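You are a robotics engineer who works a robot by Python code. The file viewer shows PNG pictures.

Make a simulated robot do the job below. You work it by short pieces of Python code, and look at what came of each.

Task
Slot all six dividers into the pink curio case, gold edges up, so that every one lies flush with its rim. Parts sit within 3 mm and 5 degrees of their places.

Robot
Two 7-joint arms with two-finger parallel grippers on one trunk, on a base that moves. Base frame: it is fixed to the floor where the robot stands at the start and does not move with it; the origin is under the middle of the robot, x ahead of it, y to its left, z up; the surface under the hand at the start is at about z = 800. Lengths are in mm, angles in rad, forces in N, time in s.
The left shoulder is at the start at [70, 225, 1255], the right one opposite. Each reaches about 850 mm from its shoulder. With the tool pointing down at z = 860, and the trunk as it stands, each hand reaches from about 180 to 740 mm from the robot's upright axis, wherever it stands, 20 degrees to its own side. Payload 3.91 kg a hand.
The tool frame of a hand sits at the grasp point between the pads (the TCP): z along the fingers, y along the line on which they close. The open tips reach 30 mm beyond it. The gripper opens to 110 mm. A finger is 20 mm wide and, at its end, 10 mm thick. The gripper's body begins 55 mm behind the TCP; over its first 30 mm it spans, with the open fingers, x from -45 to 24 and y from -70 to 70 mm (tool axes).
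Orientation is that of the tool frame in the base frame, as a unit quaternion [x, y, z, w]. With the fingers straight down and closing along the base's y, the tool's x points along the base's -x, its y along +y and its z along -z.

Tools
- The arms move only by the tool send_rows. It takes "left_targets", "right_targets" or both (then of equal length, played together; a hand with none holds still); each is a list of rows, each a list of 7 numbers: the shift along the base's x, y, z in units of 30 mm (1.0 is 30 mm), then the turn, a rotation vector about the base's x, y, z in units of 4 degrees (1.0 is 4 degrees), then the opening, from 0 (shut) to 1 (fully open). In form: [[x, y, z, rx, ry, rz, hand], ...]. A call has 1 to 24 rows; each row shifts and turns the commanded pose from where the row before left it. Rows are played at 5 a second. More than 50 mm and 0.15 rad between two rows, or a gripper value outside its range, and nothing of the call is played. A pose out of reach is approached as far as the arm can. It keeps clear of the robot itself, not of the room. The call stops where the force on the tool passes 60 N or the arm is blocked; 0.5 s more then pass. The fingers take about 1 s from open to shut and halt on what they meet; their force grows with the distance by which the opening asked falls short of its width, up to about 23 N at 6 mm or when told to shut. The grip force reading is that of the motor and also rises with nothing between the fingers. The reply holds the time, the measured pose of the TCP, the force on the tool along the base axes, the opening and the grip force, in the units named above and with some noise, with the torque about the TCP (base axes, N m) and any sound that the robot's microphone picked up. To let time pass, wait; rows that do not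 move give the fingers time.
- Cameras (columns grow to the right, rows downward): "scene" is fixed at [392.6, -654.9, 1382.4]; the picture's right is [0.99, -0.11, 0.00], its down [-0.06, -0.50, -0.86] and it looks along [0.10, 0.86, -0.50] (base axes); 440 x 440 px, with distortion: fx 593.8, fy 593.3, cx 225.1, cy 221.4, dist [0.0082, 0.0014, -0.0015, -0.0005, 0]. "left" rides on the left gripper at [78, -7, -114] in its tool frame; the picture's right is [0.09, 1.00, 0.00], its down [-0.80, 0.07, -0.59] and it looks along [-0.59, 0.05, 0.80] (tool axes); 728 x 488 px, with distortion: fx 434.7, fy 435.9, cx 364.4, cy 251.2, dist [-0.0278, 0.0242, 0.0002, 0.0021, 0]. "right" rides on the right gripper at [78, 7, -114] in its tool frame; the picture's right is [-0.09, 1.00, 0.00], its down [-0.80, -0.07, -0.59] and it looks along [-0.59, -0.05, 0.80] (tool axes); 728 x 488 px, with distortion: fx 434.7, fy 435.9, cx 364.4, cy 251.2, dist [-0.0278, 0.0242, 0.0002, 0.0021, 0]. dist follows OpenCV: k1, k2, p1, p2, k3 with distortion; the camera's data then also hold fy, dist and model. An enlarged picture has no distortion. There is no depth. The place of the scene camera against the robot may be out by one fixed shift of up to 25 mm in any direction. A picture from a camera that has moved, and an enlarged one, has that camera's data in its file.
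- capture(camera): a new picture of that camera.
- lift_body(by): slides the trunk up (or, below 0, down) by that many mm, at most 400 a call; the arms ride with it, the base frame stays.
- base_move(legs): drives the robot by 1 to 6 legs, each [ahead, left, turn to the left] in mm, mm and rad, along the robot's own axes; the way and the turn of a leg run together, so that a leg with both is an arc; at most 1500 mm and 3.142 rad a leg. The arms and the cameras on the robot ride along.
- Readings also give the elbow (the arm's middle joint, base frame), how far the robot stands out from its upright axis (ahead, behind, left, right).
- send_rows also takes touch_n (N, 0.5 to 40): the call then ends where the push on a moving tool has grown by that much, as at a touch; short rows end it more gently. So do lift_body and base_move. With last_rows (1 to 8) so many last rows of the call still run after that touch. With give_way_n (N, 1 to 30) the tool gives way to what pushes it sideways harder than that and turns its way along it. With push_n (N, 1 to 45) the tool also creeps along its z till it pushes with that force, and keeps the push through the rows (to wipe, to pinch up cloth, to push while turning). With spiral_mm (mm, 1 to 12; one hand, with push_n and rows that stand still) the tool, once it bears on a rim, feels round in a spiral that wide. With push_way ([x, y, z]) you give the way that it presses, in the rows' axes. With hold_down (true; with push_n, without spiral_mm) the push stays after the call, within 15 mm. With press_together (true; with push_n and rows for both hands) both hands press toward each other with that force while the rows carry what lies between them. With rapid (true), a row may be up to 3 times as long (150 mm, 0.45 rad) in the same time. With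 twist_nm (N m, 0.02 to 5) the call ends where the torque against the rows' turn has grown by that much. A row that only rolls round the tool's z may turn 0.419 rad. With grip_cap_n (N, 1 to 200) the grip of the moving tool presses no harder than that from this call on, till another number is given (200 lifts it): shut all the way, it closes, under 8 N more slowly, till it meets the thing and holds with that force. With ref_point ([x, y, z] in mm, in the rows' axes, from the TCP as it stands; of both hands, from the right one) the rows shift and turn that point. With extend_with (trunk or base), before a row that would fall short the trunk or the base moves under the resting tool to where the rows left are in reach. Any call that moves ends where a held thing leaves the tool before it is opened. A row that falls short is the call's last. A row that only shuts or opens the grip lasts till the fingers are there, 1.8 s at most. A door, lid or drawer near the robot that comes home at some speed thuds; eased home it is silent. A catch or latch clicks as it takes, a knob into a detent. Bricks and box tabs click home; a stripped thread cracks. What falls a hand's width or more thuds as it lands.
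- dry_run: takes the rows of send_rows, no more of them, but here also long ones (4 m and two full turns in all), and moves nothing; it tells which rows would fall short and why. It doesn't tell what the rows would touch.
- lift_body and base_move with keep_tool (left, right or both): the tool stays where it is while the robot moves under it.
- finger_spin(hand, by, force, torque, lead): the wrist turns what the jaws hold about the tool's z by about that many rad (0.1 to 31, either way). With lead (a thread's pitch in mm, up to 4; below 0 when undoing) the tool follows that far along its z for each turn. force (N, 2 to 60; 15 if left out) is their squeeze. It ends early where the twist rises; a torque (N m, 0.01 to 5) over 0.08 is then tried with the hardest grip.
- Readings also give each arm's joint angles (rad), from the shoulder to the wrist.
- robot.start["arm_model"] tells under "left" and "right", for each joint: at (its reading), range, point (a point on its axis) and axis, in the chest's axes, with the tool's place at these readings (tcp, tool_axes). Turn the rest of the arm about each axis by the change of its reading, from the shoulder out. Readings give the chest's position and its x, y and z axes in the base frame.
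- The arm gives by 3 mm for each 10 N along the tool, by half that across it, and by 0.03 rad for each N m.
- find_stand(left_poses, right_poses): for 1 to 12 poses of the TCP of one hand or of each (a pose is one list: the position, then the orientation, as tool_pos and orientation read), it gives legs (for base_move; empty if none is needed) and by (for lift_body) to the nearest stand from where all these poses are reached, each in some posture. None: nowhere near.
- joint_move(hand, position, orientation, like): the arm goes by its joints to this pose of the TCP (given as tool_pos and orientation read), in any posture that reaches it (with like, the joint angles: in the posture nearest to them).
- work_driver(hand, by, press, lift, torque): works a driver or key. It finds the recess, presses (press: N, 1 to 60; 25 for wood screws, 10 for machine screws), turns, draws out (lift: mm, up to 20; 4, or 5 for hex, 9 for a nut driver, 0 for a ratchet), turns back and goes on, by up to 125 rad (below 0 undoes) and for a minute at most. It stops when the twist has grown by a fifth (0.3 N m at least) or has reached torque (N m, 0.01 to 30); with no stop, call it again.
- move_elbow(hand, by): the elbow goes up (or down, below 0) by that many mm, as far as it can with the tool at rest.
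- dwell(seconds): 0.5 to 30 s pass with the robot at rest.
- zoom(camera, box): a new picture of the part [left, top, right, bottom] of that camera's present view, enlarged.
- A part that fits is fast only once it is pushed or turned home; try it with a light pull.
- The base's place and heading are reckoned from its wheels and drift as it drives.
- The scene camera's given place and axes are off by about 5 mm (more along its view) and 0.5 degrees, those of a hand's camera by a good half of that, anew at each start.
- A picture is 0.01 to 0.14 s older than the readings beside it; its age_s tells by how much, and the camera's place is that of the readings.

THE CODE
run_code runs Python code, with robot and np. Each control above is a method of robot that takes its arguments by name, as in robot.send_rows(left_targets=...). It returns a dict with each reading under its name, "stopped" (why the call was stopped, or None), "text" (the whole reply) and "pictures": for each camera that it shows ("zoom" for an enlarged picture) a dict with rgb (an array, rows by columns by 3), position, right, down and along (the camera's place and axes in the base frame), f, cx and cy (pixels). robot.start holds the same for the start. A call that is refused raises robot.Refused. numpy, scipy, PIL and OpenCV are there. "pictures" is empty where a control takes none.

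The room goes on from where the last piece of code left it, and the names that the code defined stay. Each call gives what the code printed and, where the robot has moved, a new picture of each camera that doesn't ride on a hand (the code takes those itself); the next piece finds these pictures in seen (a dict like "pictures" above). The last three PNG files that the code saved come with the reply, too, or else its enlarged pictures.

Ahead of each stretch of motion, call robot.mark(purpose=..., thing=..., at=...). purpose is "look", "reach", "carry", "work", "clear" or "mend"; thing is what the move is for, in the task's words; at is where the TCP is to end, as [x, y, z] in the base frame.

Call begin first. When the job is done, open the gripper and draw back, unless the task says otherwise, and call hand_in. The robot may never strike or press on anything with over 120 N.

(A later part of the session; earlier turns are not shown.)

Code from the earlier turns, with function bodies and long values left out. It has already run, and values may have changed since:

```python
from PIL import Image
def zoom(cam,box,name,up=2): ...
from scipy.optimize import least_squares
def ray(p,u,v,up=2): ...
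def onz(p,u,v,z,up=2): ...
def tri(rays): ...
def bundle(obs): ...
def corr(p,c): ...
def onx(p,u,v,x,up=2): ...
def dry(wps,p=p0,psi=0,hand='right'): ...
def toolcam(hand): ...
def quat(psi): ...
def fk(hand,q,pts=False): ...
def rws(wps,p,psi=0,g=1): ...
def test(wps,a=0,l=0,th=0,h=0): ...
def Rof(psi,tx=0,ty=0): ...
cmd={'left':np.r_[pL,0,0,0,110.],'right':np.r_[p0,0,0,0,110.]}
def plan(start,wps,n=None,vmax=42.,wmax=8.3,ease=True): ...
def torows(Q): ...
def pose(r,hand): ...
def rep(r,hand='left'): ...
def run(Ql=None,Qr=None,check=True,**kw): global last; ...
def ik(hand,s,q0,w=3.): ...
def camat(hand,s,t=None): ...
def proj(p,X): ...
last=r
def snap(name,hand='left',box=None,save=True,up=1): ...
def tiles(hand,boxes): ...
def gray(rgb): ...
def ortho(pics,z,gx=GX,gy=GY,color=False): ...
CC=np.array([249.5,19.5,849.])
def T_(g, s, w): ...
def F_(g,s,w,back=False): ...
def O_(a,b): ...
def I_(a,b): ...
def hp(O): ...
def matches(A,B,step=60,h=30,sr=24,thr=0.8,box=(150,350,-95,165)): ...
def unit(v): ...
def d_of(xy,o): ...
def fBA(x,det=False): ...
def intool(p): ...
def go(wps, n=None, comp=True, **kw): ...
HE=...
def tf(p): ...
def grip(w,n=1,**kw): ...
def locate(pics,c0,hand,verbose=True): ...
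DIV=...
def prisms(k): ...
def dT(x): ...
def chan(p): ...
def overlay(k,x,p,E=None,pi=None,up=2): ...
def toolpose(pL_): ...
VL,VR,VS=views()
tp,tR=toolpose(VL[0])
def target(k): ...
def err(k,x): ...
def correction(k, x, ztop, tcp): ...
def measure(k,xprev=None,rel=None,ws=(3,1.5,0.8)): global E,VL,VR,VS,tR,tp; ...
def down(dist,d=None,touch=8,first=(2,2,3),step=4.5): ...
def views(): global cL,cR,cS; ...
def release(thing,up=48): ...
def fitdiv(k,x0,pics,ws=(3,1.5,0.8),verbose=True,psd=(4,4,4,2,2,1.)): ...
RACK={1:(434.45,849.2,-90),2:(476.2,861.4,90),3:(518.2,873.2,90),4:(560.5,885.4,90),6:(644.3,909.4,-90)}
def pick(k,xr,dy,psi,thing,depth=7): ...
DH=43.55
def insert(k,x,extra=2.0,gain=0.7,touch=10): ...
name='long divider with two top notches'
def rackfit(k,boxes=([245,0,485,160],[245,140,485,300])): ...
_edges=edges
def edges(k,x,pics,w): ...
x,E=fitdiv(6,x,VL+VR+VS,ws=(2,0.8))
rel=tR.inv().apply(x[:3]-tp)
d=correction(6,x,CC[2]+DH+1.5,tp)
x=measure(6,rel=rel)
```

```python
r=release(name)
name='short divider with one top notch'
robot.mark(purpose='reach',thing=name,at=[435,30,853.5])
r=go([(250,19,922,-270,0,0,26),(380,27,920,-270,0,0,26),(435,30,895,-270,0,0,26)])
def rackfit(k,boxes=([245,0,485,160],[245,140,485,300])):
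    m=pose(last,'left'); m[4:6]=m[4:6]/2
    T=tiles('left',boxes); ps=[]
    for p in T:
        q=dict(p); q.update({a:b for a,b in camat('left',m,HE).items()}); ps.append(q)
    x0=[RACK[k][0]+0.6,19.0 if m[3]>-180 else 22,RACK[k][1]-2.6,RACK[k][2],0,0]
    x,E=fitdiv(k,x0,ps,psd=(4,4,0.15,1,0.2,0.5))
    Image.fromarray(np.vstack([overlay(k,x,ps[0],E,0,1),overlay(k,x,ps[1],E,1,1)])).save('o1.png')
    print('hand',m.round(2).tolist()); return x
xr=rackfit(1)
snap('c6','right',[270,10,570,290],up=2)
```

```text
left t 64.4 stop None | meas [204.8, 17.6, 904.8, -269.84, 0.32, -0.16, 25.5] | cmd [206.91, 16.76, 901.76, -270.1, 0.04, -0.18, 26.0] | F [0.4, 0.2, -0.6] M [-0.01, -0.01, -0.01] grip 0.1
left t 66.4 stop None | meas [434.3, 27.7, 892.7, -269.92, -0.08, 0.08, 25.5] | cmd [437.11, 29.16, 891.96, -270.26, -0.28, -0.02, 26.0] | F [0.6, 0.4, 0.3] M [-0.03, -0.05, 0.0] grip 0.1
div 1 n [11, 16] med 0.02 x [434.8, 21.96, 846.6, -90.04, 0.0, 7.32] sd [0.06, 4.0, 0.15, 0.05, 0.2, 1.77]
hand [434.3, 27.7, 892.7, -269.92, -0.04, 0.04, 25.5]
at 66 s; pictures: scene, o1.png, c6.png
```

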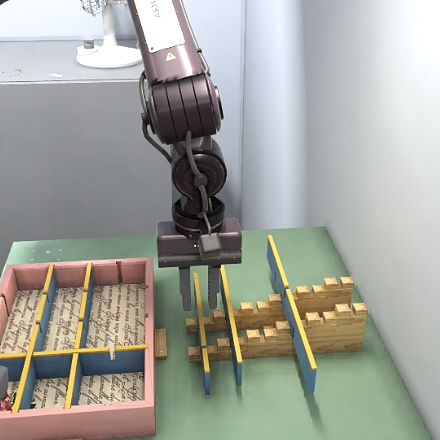

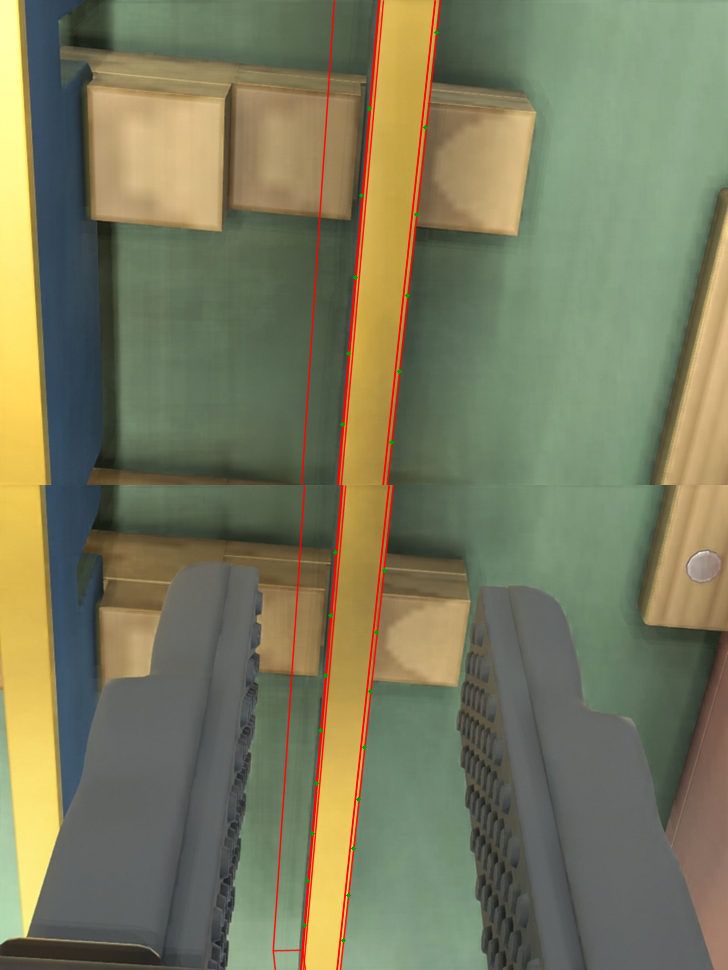

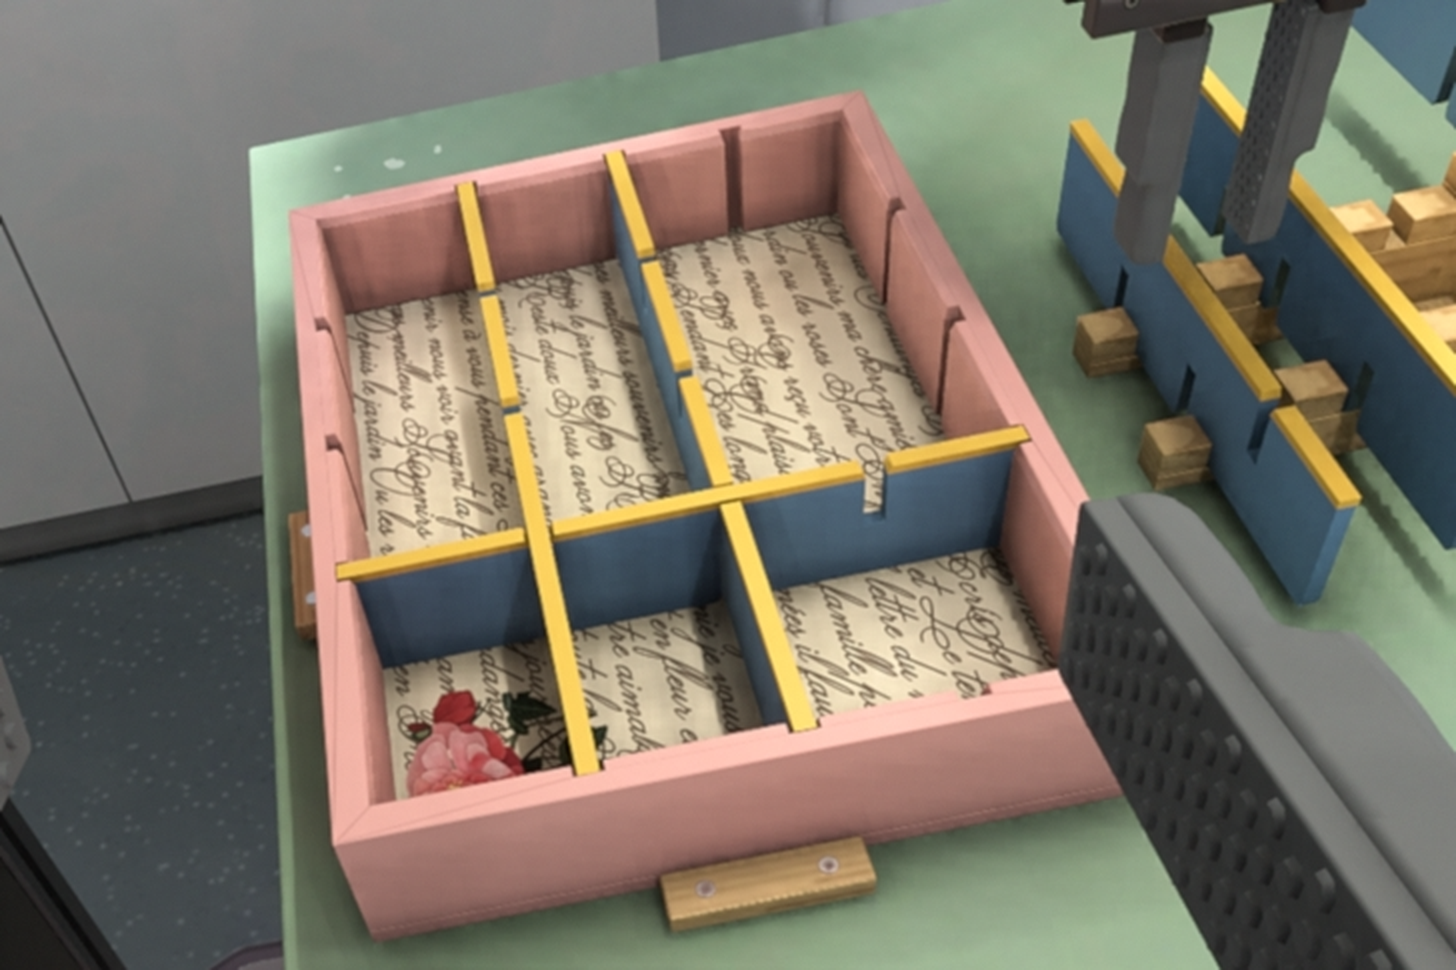

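```python
def fitdiv(k,x0,pics,ws=(3,1.5,0.8),verbose=True,psd=(4,4,4,2,2,1.)):
    x0=np.array(x0,float); x=x0.copy()
    for w in ws:
        E=edges(k,x,pics,w); gi=np.array([e[0] for e in E]); Pl=np.array([e[1] for e in E]); U=np.array([e[2] for e in E]); N=np.array([e[3] for e in E]); pm=np.array([e[4] for e in E])
        def res(x):
            R,t=dT(x); Pw=Pl@R.T+t; uv=np.zeros_like(U)
            for i in set(gi): uv[gi==i]=proj(pics[i],Pw[gi==i])
            return ((uv-U)*N).sum(1)/pm/0.15
        wt=np.ones(len(E))*(0.4 if w>1 else 1/np.sqrt(1+res(x)**2))
        for it in range(8):
            s=least_squares(lambda x:np.r_[res(x)*wt,(x-x0)/np.array(psd)],x); x=s.x; e=res(x)
            wt=(1+e**2)**(-0.25 if w>1 else -0.5)
    sd=np.sqrt(np.diag(np.linalg.inv(s.jac.T@s.jac)))
    if verbose: print('div',k,'n',np.bincount(gi).tolist(),'med',(np.median(np.abs(e))*0.15).round(2),'x',x.round(2).tolist(),'sd',sd.round(2).tolist())
    return x,E
xr=rackfit(1)
x2,m=pick(1,xr,7.5,-270,name)
rel=np.array([m[1]-x2[1],0,m[2]-x2[2]]); print(rel)
robot.mark(purpose='carry',thing=name,at=[240.2,101.6,853])
c=cmd['left'].copy()
Q1=plan(c,[c+[0,0,32,0,0,0,0],c+[-3,0,64,0,0,0,0]],vmax=20,ease=False)
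Q2=plan(Q1[-1],[(395,45,930,-258,0,0,0),(320,80,929,-220,0,0,0),(260,98,917,-187,0,0,0),(249.9-rel[0],100.7,893+rel[2],-180,0,0,0)])
Q=np.vstack([Q1,Q2[1:]]); print(len(Q),max(q[0]+118*abs(np.cos(np.radians(q[3]))) for q in Q))
r=run(Q); print(r['left_joint angles'])
x=measure(1,rel=rel)
Image.fromarray(overlay(1,x,VL[4],E,4,1)).save('o1.png');Image.fromarray(overlay(1,x,VR[1],E,6,1)).save('o2.png');snap('i1','right',[270,10,570,290],up=1)
```

```text
div 1 n [11, 16] med 0.13 x [434.96, 22.01, 846.64, -90.09, 0.01, 0.5] sd [0.04, 4.0, 0.15, 0.06, 0.2, 0.48]
hand [434.3, 27.7, 892.7, -269.92, -0.04, 0.04, 25.5]
left t 68.2 stop None | meas [434.1, 31.7, 855.3, -270.24, 0.16, -0.16, 18.3] | cmd [437.77, 30.97, 852.89, -270.43, -0.2, -0.1, 18.0] | F [0.0, -0.5, 0.6] M [0.03, -0.02, 0.0] grip 0.1
div 1 n [8, 13] med 0.1 x [433.71, 22.02, 846.63, -90.13, -0.01, 0.34] sd [0.04, 4.0, 0.15, 0.08, 0.2, 0.48]
hand [434.1, 31.7, 855.3, -270.24, 0.08, -0.08, 18.3]
dx -0.39 grip offset 9.68
left t 68.8 stop None | meas [434.2, 31.7, 855.2, -270.24, 0.16, -0.0, 5.6] | cmd [437.77, 30.97, 852.89, -270.43, -0.2, -0.1, 0.0] | F [0.6, -0.7, 1.6] M [-0.01, -0.02, 0.01] grip 22.9
[9.7 0.  8.7]
18 438.66410468823364
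left t 72.6 stop None | meas [237.4, 101.4, 902.1, -180.0, 0.11, 0.23, 5.2] | cmd [240.22, 100.7, 901.67, -180.0, 0.0, 0.0, 0.0] | F [-0.1, 0.3, 0.8] M [0.01, -0.02, 0.0] grip 23.3
[1.737, 0.438, -2.121, 2.435, -1.134, -0.251, 0.325]
left n 202 med 0.025 corr [2.69, -2.43, 3.15] [-0.11, -0.03, 0.03]
right n 659 med 0.011000000000000001 corr [0.3, 1.39, -2.97] [-0.04, 0.07, 0.02]
scene n 528 med 0.015 corr [-2.23, 4.77, 11.45] [0.1, -0.51, 0.11]
div 1 n [16, 18, 10, 10, 13, 54, 40, 0, 0, 0, 31, 39] med 0.09 x [248.62, 99.21, 897.23, -0.1, 0.03, -0.33] sd [0.05, 0.03, 0.02, 0.05, 0.04, 0.06]
bottom ends (along, across, over rim): [[-0.91, -0.39, 4.75], [-0.91, -0.76, 4.62]]
tcp [239.5  99.4 905.8] rel [9.2 0.1 8.5]
at 73 s; pictures: scene, o1.png, o2.png, i1.png
```

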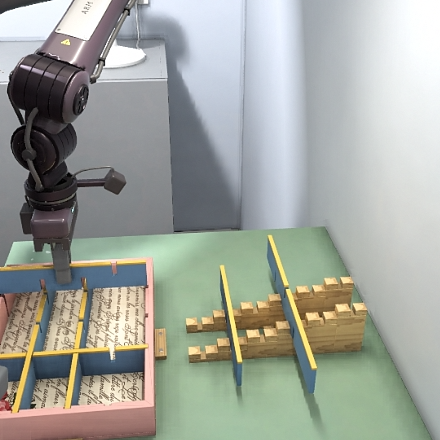

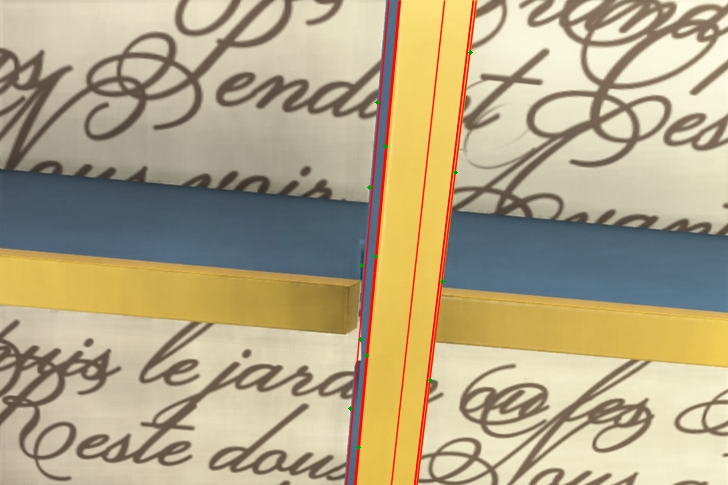

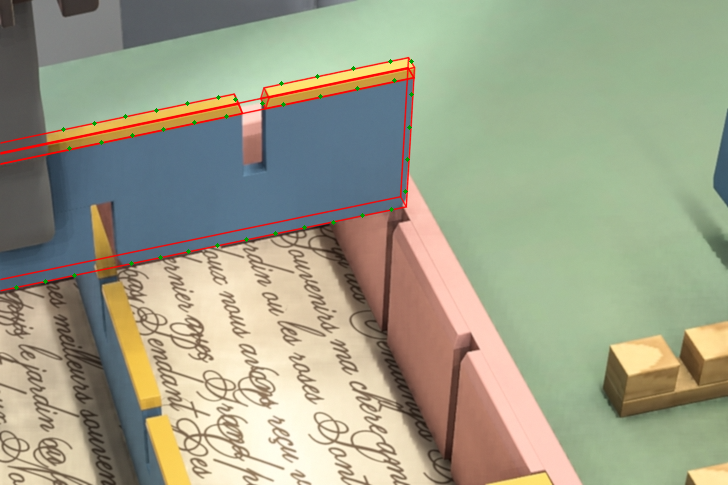

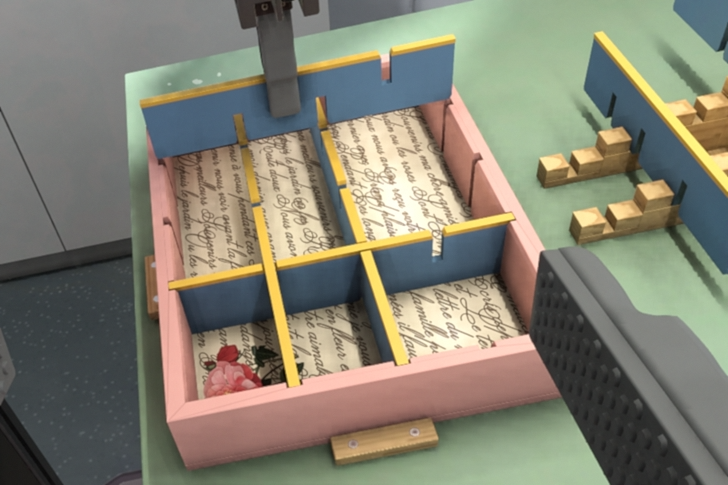

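```python
rel=tR.inv().apply(x[:3]-tp)
def trim_and_insert(k,x,rel):
    d=correction(k,x,CC[2]+DH+1.5,tp); d[3:6]*=0.6; print(d.round(2).tolist())
    r=run(np.array([cmd['left'],cmd['left']+d]),check=False)
    x=measure(k,rel=rel); e=err(k,x)
    if np.abs(e[:,1]).max()<1.1 and np.abs(e[:,0]).max()<1.3:
        r=insert(k,x); x=measure(k,rel=rel)
    else: print('NOT inserted')
    snap('i','right',[270,10,570,290],up=1)
    return x
x=trim_and_insert(1,x,rel)
```

```text
[0.88, 0.26, -3.19, 0.06, 0.2, -0.02, 0.0]
left t 73.2 stop None | meas [241.2, 101.1, 898.2, -179.54, 0.11, 0.23, 5.2] | cmd [241.09, 100.96, 898.48, -179.94, 0.2, -0.02, 0.0] | F [0.2, 0.8, 0.0] M [0.01, 0.03, -0.02] grip 22.9
left n 210 med 0.023000000000000003 corr [1.75, -2.28, 2.46] [-0.23, 0.03, 0.03]
right n 659 med 0.011000000000000001 corr [0.24, 1.52, -2.96] [-0.04, 0.07, 0.02]
scene n 523 med 0.015 corr [-2.23, 4.77, 11.45] [0.1, -0.51, 0.11]
div 1 n [15, 17, 10, 10, 12, 55, 40, 0, 0, 0, 32, 37] med 0.08 x [250.7, 99.52, 893.77, 0.36, 0.12, -0.15] sd [0.06, 0.03, 0.02, 0.05, 0.04, 0.05]
bottom ends (along, across, over rim): [[1.11, -0.82, 1.45], [1.1, 0.57, 0.98]]
tcp [241.4  99.6 902.4] rel [9.4 0.1 8.6]
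bottom ends (along, across, over rim): [[1.11, -0.82, 1.45], [1.1, 0.57, 0.98]]
left t 76.1 stop None | meas [238.9, 101.2, 854.6, -179.89, 0.11, 0.23, 5.2] | cmd [240.24, 100.99, 851.69, -180.1, 0.26, -0.07, 0.0] | F [0.9, 0.3, 8.4] M [-0.01, 0.0, -0.04] grip 23.0

left n 146 med 0.025 corr [1.59, -1.84, 3.41] [-0.3, -0.04, 0.04]
right n 425 med 0.015 corr [0.0, 1.52, -2.92] [-0.05, 0.05, 0.01]
scene n 325 med 0.014000000000000002 corr [-2.17, 4.89, 11.66] [0.08, -0.51, 0.11]
div 1 n [11, 13, 5, 6, 10, 50, 30, 10, 3, 0, 30, 32] med 0.08 x [249.2, 99.27, 849.63, -0.09, -0.16, -0.05] sd [0.07, 0.05, 0.04, 0.08, 0.06, 0.05]
bottom ends (along, across, over rim): [[-0.18, -0.13, -43.22], [-0.18, -0.48, -42.61]]
tcp [239.7  99.3 858.4] rel [9.5 0.1 8.7]
at 76 s; pictures: scene, i.png
```

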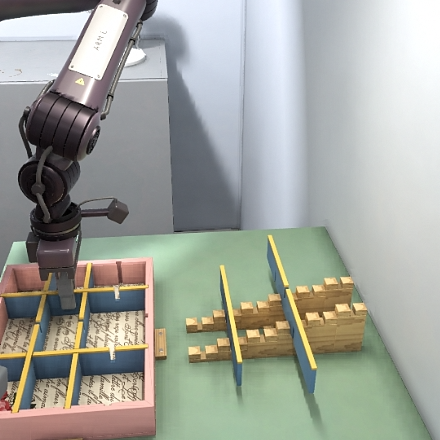

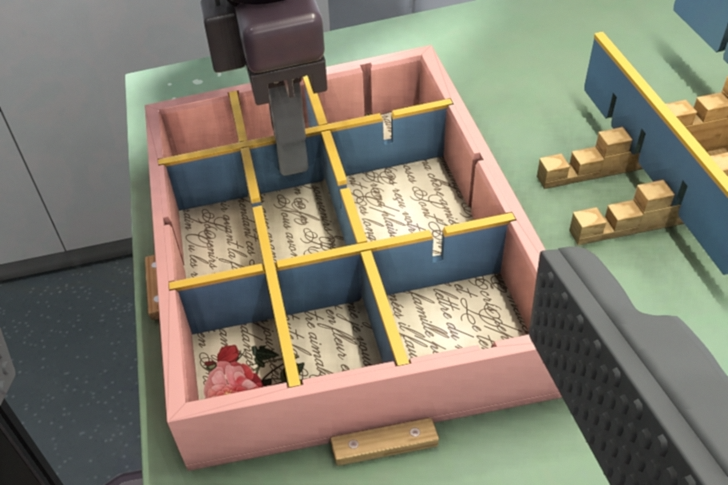

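```python
r=release(name)
name='long divider with one top notch'
robot.mark(purpose='reach',thing=name,at=[561,14,890])
r=go([(290,88,930,-170,0,0,26),(420,45,946,-128,0,0,26),(530,17,942,-95,0,0,26),(561.3,14,928,-90,0,0,26)])
xr=rackfit(4)
assert abs(xr[0]-561)<2.5 and abs(xr[1]-19)<3
x2,m=pick(4,xr,-5,-90,name)
rel=np.array([x2[1]-m[1],0,m[2]-x2[2]]); print(rel)
robot.mark(purpose='carry',thing=name,at=[312.5,14,853])
c=cmd['left'].copy(); off=pose(last,'left')-c
Q1=plan(c,[c+[0,0,22,0,0,0,0],c+[-4,0,42,0,0,0,0]],vmax=18,ease=False)
e_=np.r_[311.7+1.0-off[0],19.5-rel[0]-0.6-off[1],895+rel[2]-1.0,c[3:6],0]
Q2=plan(Q1[-1],[np.r_[505,c[1],942,c[3:6],0],np.r_[400,e_[1],934,c[3:6],0],e_+[18,0,14,0,0,0,0],e_])
Q=np.vstack([Q1,Q2[1:]]); print(Q[:,:3])
r=run(Q); print(r['left_joint angles'])
x=measure(4,rel=rel)
Image.fromarray(overlay(4,x,VL[4],E,4,1)).save('o1.png');Image.fromarray(overlay(4,x,VS[3],E,13,1)).save('o2.png');snap('i4','right',[270,10,570,290],up=1)
```

```text
left t 78.4 stop None | meas [239.4, 100.9, 900.9, -179.66, 0.23, 0.23, 26.3] | cmd [240.24, 100.99, 899.69, -180.1, 0.26, -0.07, 26.0] | F [0.6, -0.1, -0.5] M [-0.01, -0.01, 0.0] grip 0.1
left t 81.4 stop None | meas [560.7, 12.7, 928.2, -90.24, 0.16, -0.16, 26.3] | cmd [562.14, 14.09, 926.79, -90.44, 0.03, -0.3, 26.0] | F [0.4, 1.0, 0.0] M [0.03, 0.0, 0.02] grip 0.2
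div 4 n [16, 25] med 0.07 x [562.21, 17.63, 882.83, 90.09, 0.02, 0.3] sd [0.04, 0.12, 0.15, 0.04, 0.2, 0.08]
hand [560.7, 12.7, 928.2, -90.24, 0.08, -0.08, 26.3]
left t 82.7 stop None | meas [562.1, 15.0, 889.3, -89.84, -0.08, 0.08, 18.5] | cmd [563.65, 14.02, 888.42, -90.1, -0.13, -0.14, 18.0] | F [-0.1, -0.1, -0.6] M [0.0, 0.01, -0.01] grip 0.0
div 4 n [11, 13] med 0.03 x [560.78, 19.92, 882.81, 89.92, -0.0, 0.11] sd [0.05, 0.17, 0.15, 0.06, 0.2, 0.1]
hand [562.1, 15.0, 889.3, -89.84, -0.04, 0.04, 18.5]
dx -1.32 grip offset -4.92
left t 84.2 stop None | meas [560.5, 14.1, 890.7, -89.84, -0.08, 0.24, 5.7] | cmd [562.33, 14.02, 888.42, -90.1, -0.13, -0.14, 0.0] | F [0.4, -0.6, 0.0] M [-0.03, -0.06, 0.01] grip 23.1
[4.9 0.  6.5]
[[562.3  14.  888.4]
 [562.3  14.  902.6]
 [561.8  14.  916.7]
 [558.3  14.  930.4]
 [541.8  14.  935.6]
 [509.9  14.  941.9]
 [471.5  14.  941. ]
 [433.2  13.9 937.8]
 [395.   13.9 933.3]
 [357.7  13.9 924.4]
 [327.7  13.9 911.7]
 [314.5  13.9 900.5]]
left t 87.3 stop None | meas [313.3, 14.7, 902.5, -89.84, -0.0, 0.16, 5.7] | cmd [314.53, 13.9, 900.49, -90.1, -0.13, -0.14, 0.0] | F [0.6, -0.1, -0.7] M [0.02, 0.03, -0.01] grip 23.0
[1.662, 0.236, -1.965, 2.061, -1.196, -0.094, 1.792]
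left n 159 med 0.015 corr [0.15, 0.21, 3.23] [0.02, -0.26, -0.02]
right n 349 med 0.015 corr [0.21, 1.49, -2.9] [-0.05, 0.07, 0.02]
scene n 286 med 0.014000000000000002 corr [-2.21, 4.92, 11.74] [0.08, -0.51, 0.1]
div 4 n [18, 20, 7, 7, 14, 21, 27, 6, 23, 12, 0, 28, 0, 29] med 0.05 x [312.89, 20.27, 898.37, 90.05, 0.03, 0.04] sd [0.02, 0.08, 0.07, 0.01, 0.05, 0.04]
bottom ends (along, across, over rim): [[0.74, -1.32, 5.91], [0.74, -1.04, 5.73]]
tcp [312.8  15.3 905.6] rel [5.  0.1 7.2]
at 87 s; pictures: scene, o1.png, o2.png, i4.png
```

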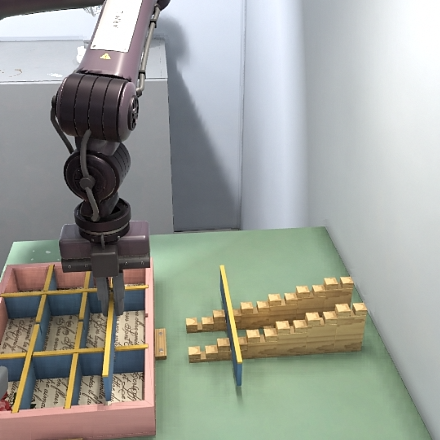

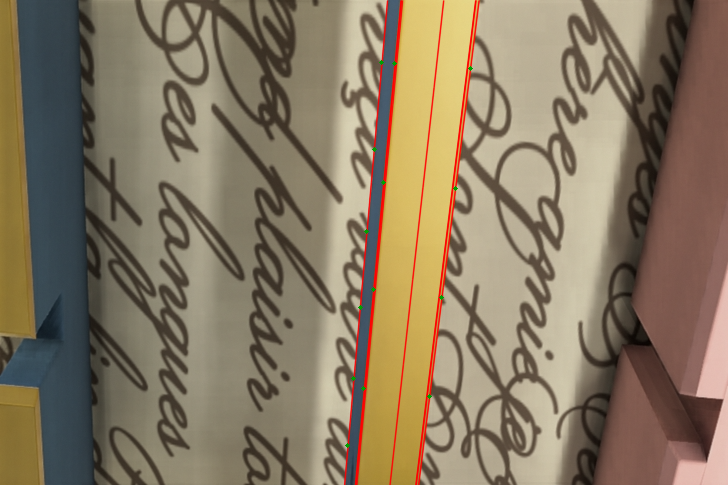

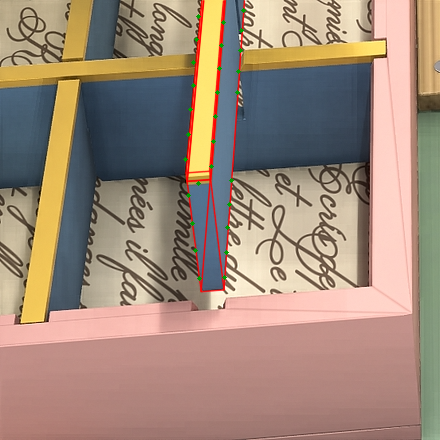

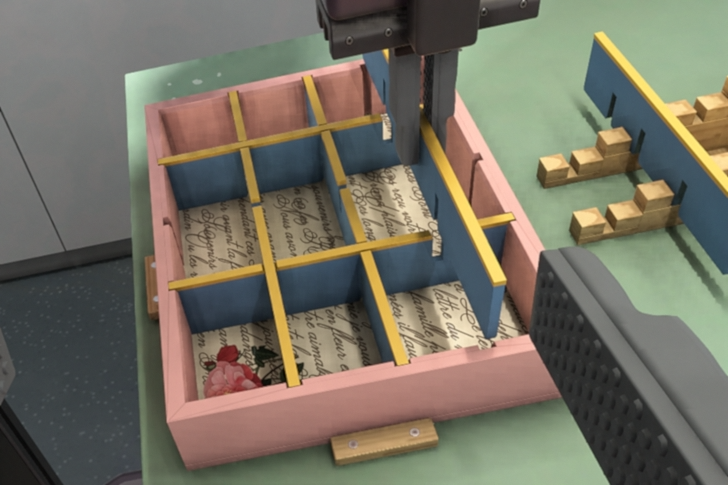

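```python
rel=tR.inv().apply(x[:3]-tp)
x=trim_and_insert(4,x,rel)
```

```text
[-1.22, -0.77, -4.32, -0.03, 0.02, -0.02, 0.0]
left t 88.0 stop None | meas [312.1, 13.5, 898.0, -89.84, -0.0, 0.16, 5.7] | cmd [313.31, 13.13, 896.17, -90.13, -0.11, -0.16, 0.0] | F [-0.3, 0.2, -1.4] M [-0.01, -0.01, 0.0] grip 23.3
left n 166 med 0.016 corr [-0.93, -0.54, 4.45] [0.07, -0.09, -0.05]
right n 345 med 0.014000000000000002 corr [0.36, 1.33, -2.81] [-0.05, 0.09, 0.02]
scene n 279 med 0.014000000000000002 corr [-2.22, 4.93, 11.74] [0.07, -0.51, 0.1]
div 4 n [18, 20, 7, 7, 14, 20, 26, 7, 29, 13, 0, 26, 0, 31] med 0.07 x [311.36, 19.11, 893.6, 90.09, 0.09, 0.02] sd [0.02, 0.08, 0.08, 0.01, 0.05, 0.04]
bottom ends (along, across, over rim): [[-0.45, 0.09, 1.28], [-0.46, 0.58, 0.81]]
tcp [311.2  14.2 901. ] rel [4.9 0.1 7.4]
bottom ends (along, across, over rim): [[-0.45, 0.09, 1.28], [-0.46, 0.58, 0.81]]
left t 90.8 stop None | meas [310.3, 14.3, 852.5, -89.84, -0.08, 0.08, 5.7] | cmd [313.53, 13.4, 849.56, -90.17, -0.07, -0.17, 0.0] | F [-0.4, 0.5, 9.8] M [0.15, -0.01, 0.04] grip 22.8

left n 128 med 0.010000000000000002 corr [-0.34, 0.5, 2.91] [0.11, -0.25, -0.01]
right n 318 med 0.014000000000000002 corr [0.09, 1.57, -2.82] [-0.06, 0.06, 0.01]
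scene n 252 med 0.013000000000000001 corr [-2.16, 4.97, 11.74] [0.08, -0.51, 0.11]
div 4 n [17, 19, 6, 6, 14, 3, 5, 7, 28, 20, 0, 7, 0, 30] med 0.06 x [311.26, 19.08, 850.26, 90.03, -0.03, 0.01] sd [0.02, 0.11, 0.15, 0.02, 0.1, 0.04]
bottom ends (along, across, over rim): [[-0.4, 0.34, -42.36], [-0.4, 0.52, -42.22]]
tcp [311.1  14.1 857.5] rel [5.  0.1 7.3]
at 91 s; pictures: scene, i.png
```

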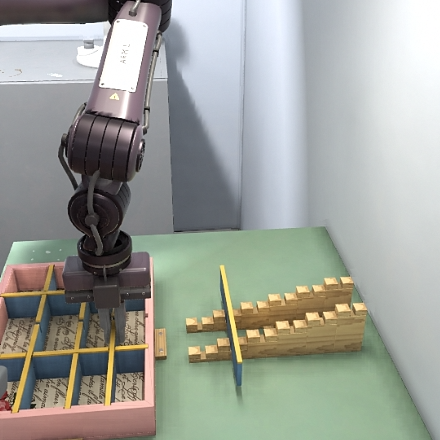

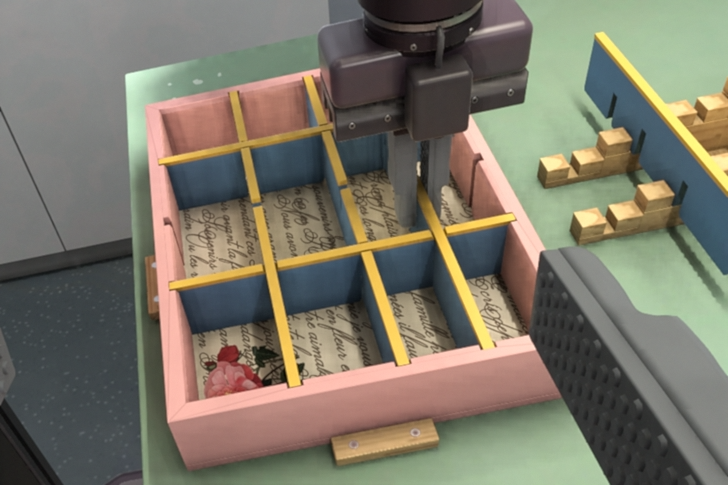

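```python
r=release(name)
name='short divider with three bottom notches'
robot.mark(purpose='reach',thing=name,at=[477,11,866])
r=go([(350,13,922,-90,0,0,26),(435,11.5,922,-90,0,0,26),(477,11,904,-90,0,0,26)])
xr=rackfit(2)
assert abs(xr[0]-477)<2.5
xr[1]=19.0
x2,m=pick(2,xr,-8,-90,name)
rel=np.array([19.2-m[1],0,m[2]-x2[2]]); print(rel)
robot.mark(purpose='carry',thing=name,at=[240,31.5,853])
c=cmd['left'].copy()
Q1=plan(c,[c+[0,0,26,0,0,0,0],c+[-3,0,52,0,0,0,0]],vmax=18,ease=False)
Q2=plan(Q1[-1],[(435,14,928,-100,0,0,0),(345,23,928,-140,0,0,0),(262,29.5,917,-174,0,0,0),(250.3-rel[0],30.8,894+rel[2],-180.05,0.25,-0.1,0)])
Q=np.vstack([Q1,Q2[1:]]); print(len(Q))
r=run(Q); print(r['left_joint angles'])
x=measure(2,rel=rel)
Image.fromarray(overlay(2,x,VR[0],E,5,1)).save('o1.png');Image.fromarray(overlay(2,x,VS[1],E,11,1)).save('o2.png');snap('i2','right',[270,10,570,290],up=2)
```

```text
left t 92.9 stop None | meas [312.1, 13.1, 897.6, -89.84, 0.0, -0.16, 25.8] | cmd [313.53, 13.4, 897.56, -90.17, -0.07, -0.17, 26.0] | F [-0.6, 0.5, -0.2] M [0.0, -0.03, 0.0] grip 0.0
left t 94.5 stop None | meas [477.1, 11.1, 904.2, -90.32, 0.0, 0.0, 25.8] | cmd [478.43, 11.3, 903.96, -90.33, -0.07, -0.01, 26.0] | F [0.1, 0.0, -0.5] M [-0.02, -0.03, 0.0] grip 0.0
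div 2 n [19, 14] med 0.05 x [476.4, 19.0, 858.82, 89.97, -0.01, 0.3] sd [0.05, 4.0, 0.15, 0.04, 0.2, 0.09]
hand [477.1, 11.1, 904.2, -90.32, 0.0, 0.0, 25.8]
left t 96.0 stop None | meas [476.7, 12.0, 867.2, -90.0, -0.16, 0.16, 17.6] | cmd [477.73, 11.2, 865.58, -90.04, -0.07, -0.01, 18.0] | F [1.0, 0.8, 0.0] M [0.0, 0.02, 0.03] grip 0.0
div 2 n [12, 16] med 0.07 x [477.4, 18.99, 858.82, 90.0, -0.02, 0.06] sd [0.05, 4.0, 0.15, 0.05, 0.2, 0.1]
hand [476.7, 12.0, 867.2, -90.0, -0.08, 0.08, 17.6]
dx 0.7 grip offset -6.99
left t 96.6 stop None | meas [476.1, 10.5, 866.7, -90.0, -0.08, -0.24, 5.5] | cmd [477.73, 11.2, 865.58, -90.04, -0.07, -0.01, 0.0] | F [-1.3, -0.3, 0.0] M [0.0, 0.02, -0.01] grip 22.3
[7.2 0.  8.4]
17
left t 100.3 stop None | meas [240.6, 30.7, 904.7, -180.0, 0.11, 0.11, 5.5] | cmd [243.1, 30.8, 902.38, -180.05, 0.25, -0.1, 0.0] | F [-0.5, -0.3, 0.3] M [-0.01, 0.01, -0.02] grip 23.1
[1.796, 0.127, -2.093, 2.286, -1.051, -0.136, 0.494]
left n 185 med 0.03 corr [2.95, -0.09, 3.92] [-0.21, 0.01, -0.01]
right n 331 med 0.015 corr [0.07, 1.48, -2.83] [-0.06, 0.06, 0.01]
scene n 259 med 0.014000000000000002 corr [-2.14, 4.99, 11.74] [0.07, -0.51, 0.11]
div 2 n [17, 18, 12, 12, 13, 46, 36, 14, 4, 0, 28, 36] med 0.06 x [248.91, 30.01, 899.94, 0.05, 0.03, -0.23] sd [0.07, 0.03, 0.02, 0.05, 0.04, 0.05]
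bottom ends (along, across, over rim): [[-0.61, 0.14, 7.45], [-0.61, 0.34, 7.33]]
tcp [242.4  30.1 908.1] rel [6.5 0.1 8.2]
at 100 s; pictures: scene, o1.png, o2.png, i2.png
```

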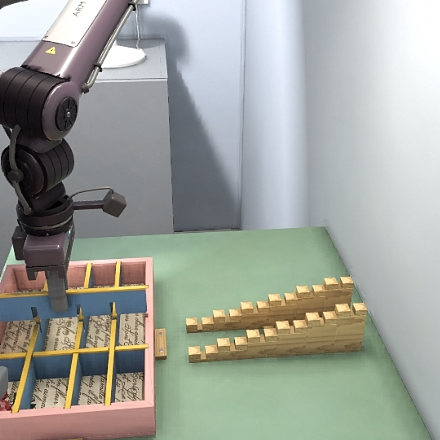

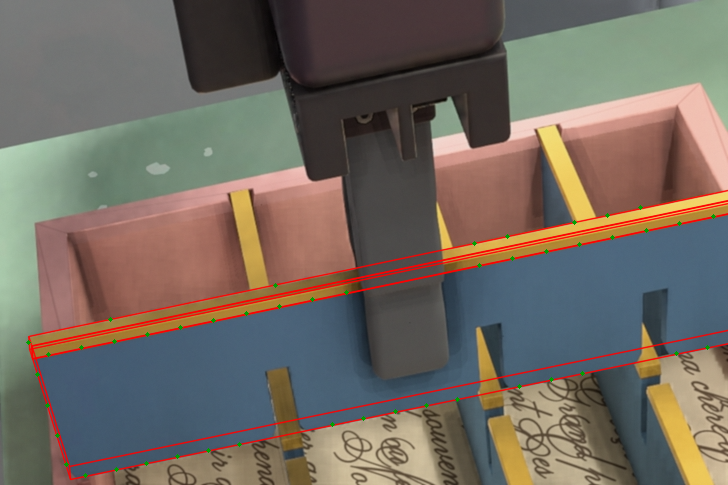

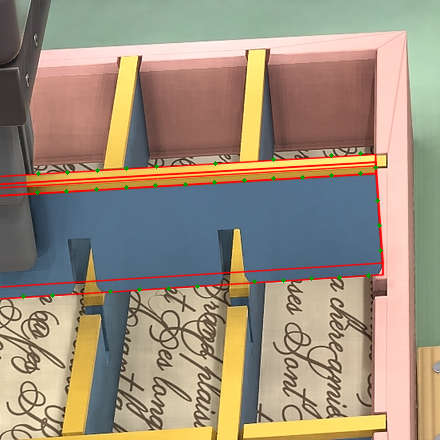

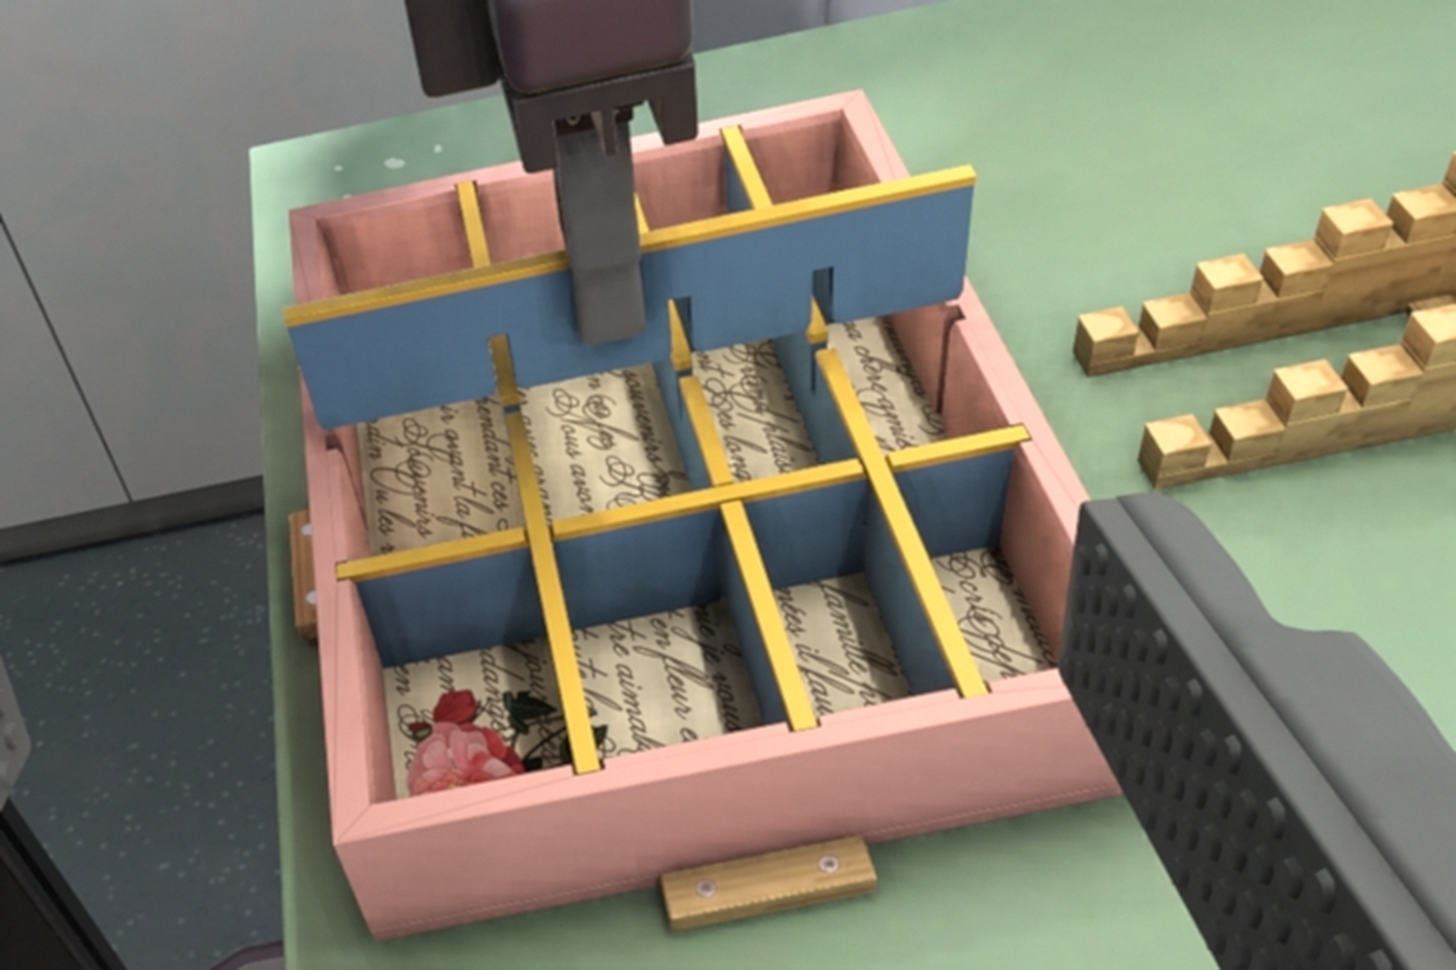

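```python
rel=tR.inv().apply(x[:3]-tp)
x=trim_and_insert(2,x,rel)
```

```text
[0.58, -0.45, -5.89, -0.03, 0.14, -0.02, 0.0]
left t 100.9 stop None | meas [242.1, 30.9, 899.9, -180.0, 0.11, 0.11, 5.5] | cmd [243.68, 30.35, 896.48, -180.08, 0.39, -0.12, 0.0] | F [-1.0, -0.6, -0.5] M [0.03, 0.01, 0.01] grip 23.3
left n 177 med 0.028000000000000004 corr [3.06, -1.42, 3.0] [-0.21, -0.07, 0.07]
right n 308 med 0.015 corr [0.12, 1.43, -2.93] [-0.05, 0.06, 0.01]
scene n 241 med 0.014000000000000002 corr [-2.1, 5.01, 11.77] [0.07, -0.5, 0.11]
div 2 n [17, 17, 12, 12, 13, 40, 34, 16, 6, 0, 27, 37] med 0.07 x [249.82, 29.52, 894.63, 0.12, 0.03, -0.16] sd [0.07, 0.03, 0.03, 0.05, 0.04, 0.05]
bottom ends (along, across, over rim): [[0.3, -0.43, 2.13], [0.3, 0.04, 2.03]]
tcp [243.6  29.6 902.7] rel [6.3 0.1 8.1]
bottom ends (along, across, over rim): [[0.3, -0.43, 2.13], [0.3, 0.04, 2.03]]
left t 104.2 stop stopped in row 13 (left hand): the force on the tool changed by as much as was asked; the commanded pose now lies on the row's line, as far along as the tool got | meas [241.8, 29.7, 854.1, -179.88, 0.69, 0.12, 5.5] | cmd [243.45, 30.4, 848.85, -180.13, 0.46, -0.13, 0.0] | F [-0.3, -0.1, 2.2] M [-0.05, 0.05, 0.0] grip 23.2

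left n 107 med 0.026000000000000002 corr [2.83, -1.04, 2.05] [-0.16, 0.07, 0.07]
right n 141 med 0.013000000000000001 corr [-0.04, 0.95, -3.44] [0.04, 0.04, 0.0]
scene n 88 med 0.008 corr [-2.47, 4.53, 11.68] [0.1, -0.52, 0.08]
div 2 n [14, 15, 9, 8, 12, 24, 17, 37, 16, 5, 26, 27, 11, 9] med 0.07 x [249.34, 28.86, 849.81, 0.04, -0.06, 0.4] sd [0.17, 0.04, 0.03, 0.06, 0.05, 0.05]
bottom ends (along, across, over rim): [[-0.11, -0.49, -42.86], [-0.11, -0.35, -42.61]]
tcp [242.6  28.9 857.9] rel [6.7 0.1 8. ]
at 104 s; pictures: scene, i.png
```

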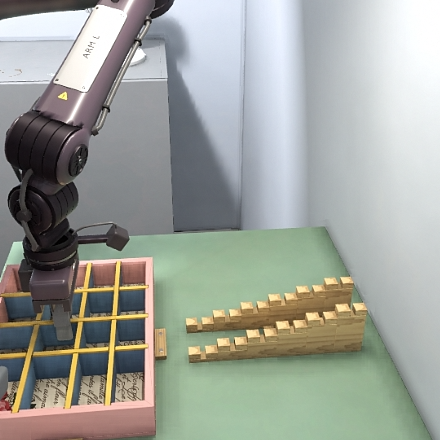

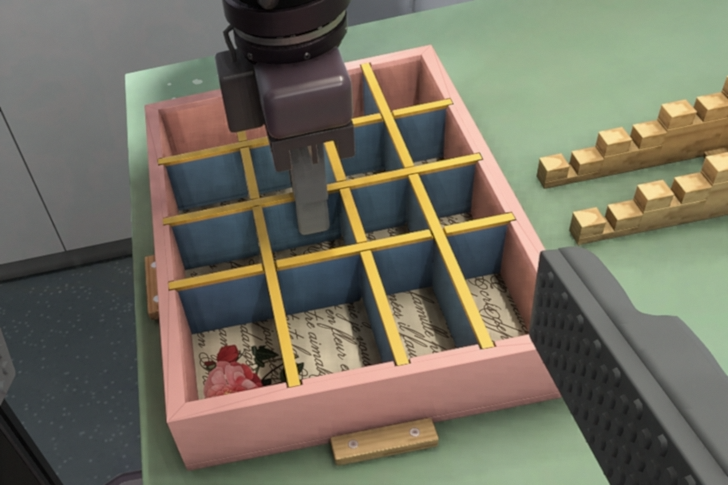

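```python
c=cmd['left'].copy()
robot.mark(purpose='clear',thing=name,at=[330,70,1020])
a=c.copy(); a[6]=22; b=a+[0,0,18,0,0,0,2]; c2=a+[0,0,48,0,0,0,4]
Q=np.vstack([[c,a,b],plan(c2,[(265,42,965,-180,0,0,75),(330,70,1020,-180,0,0,110)],vmax=36)])
r=run(Q)
VL,VR,VS=views()
for k in (5,3,6,1,4,2):
    xx,_=fitdiv(k,target(k)+[0,0,0.4,0,0,0],VL+VR+VS,ws=(1.5,0.8),psd=(1,1,3,1,1,0.5))
snap('f1','right',[270,10,570,290],up=2); snap('f2','scene',[0,250,180,430],up=2); snap('f3','left',up=2)
```

```text
left t 106.8 stop None | meas [329.2, 71.2, 1022.3, -180.0, 0.23, 0.34, 110.0] | cmd [330.0, 70.0, 1020.0, -180.0, 0.0, 0.0, 110.0] | F [0.6, 0.3, 0.4] M [-0.01, -0.04, -0.01] grip 0.0
left n 306 med 0.03 corr [3.58, -1.25, 2.7] [-0.27, -0.05, 0.04]
right n 146 med 0.012 corr [0.12, 1.01, -3.46] [0.04, 0.06, 0.03]
scene n 91 med 0.008 corr [-2.55, 4.5, 11.64] [0.1, -0.52, 0.08]
div 5 n [38, 59, 49, 63, 19, 34, 36, 43, 43, 27, 48, 48, 33, 33] med 0.09 x [264.5, 18.97, 849.93, 90.02, 0.01, -0.03] sd [0.01, 0.06, 0.03, 0.01, 0.02, 0.02]
div 3 n [0, 27, 0, 42, 1, 0, 0, 42, 32, 33, 2, 5, 34, 27] med 0.05 x [249.31, -35.95, 849.85, -0.01, -0.01, -0.14] sd [0.05, 0.02, 0.02, 0.02, 0.02, 0.04]
div 6 n [0, 0, 58, 46, 0, 19, 0, 32, 8, 24, 46, 0, 34] med 0.11 x [204.36, 19.21, 849.96, 90.02, 0.11, -0.06] sd [0.03, 0.08, 0.05, 0.01, 0.03, 0.05]
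div 1 n [24, 0, 39, 0, 22, 50, 26, 10, 3, 0, 36, 31] med 0.11 x [249.25, 99.22, 849.71, -0.09, -0.02, -0.12] sd [0.06, 0.03, 0.03, 0.02, 0.03, 0.05]
div 4 n [37, 63, 0, 5, 49, 36, 33, 15, 30, 14, 0, 49, 0, 32] med 0.08 x [311.38, 19.22, 850.02, 90.06, 0.02, 0.3] sd [0.01, 0.08, 0.03, 0.01, 0.02, 0.03]
div 2 n [1, 26, 46, 44, 18, 26, 20, 40, 21, 5, 35, 33, 11, 9] med 0.07 x [249.46, 29.38, 849.79, 0.04, -0.02, -0.2] sd [0.08, 0.02, 0.02, 0.02, 0.02, 0.04]
at 107 s; pictures: scene, f1.png, f2.png, f3.png
```

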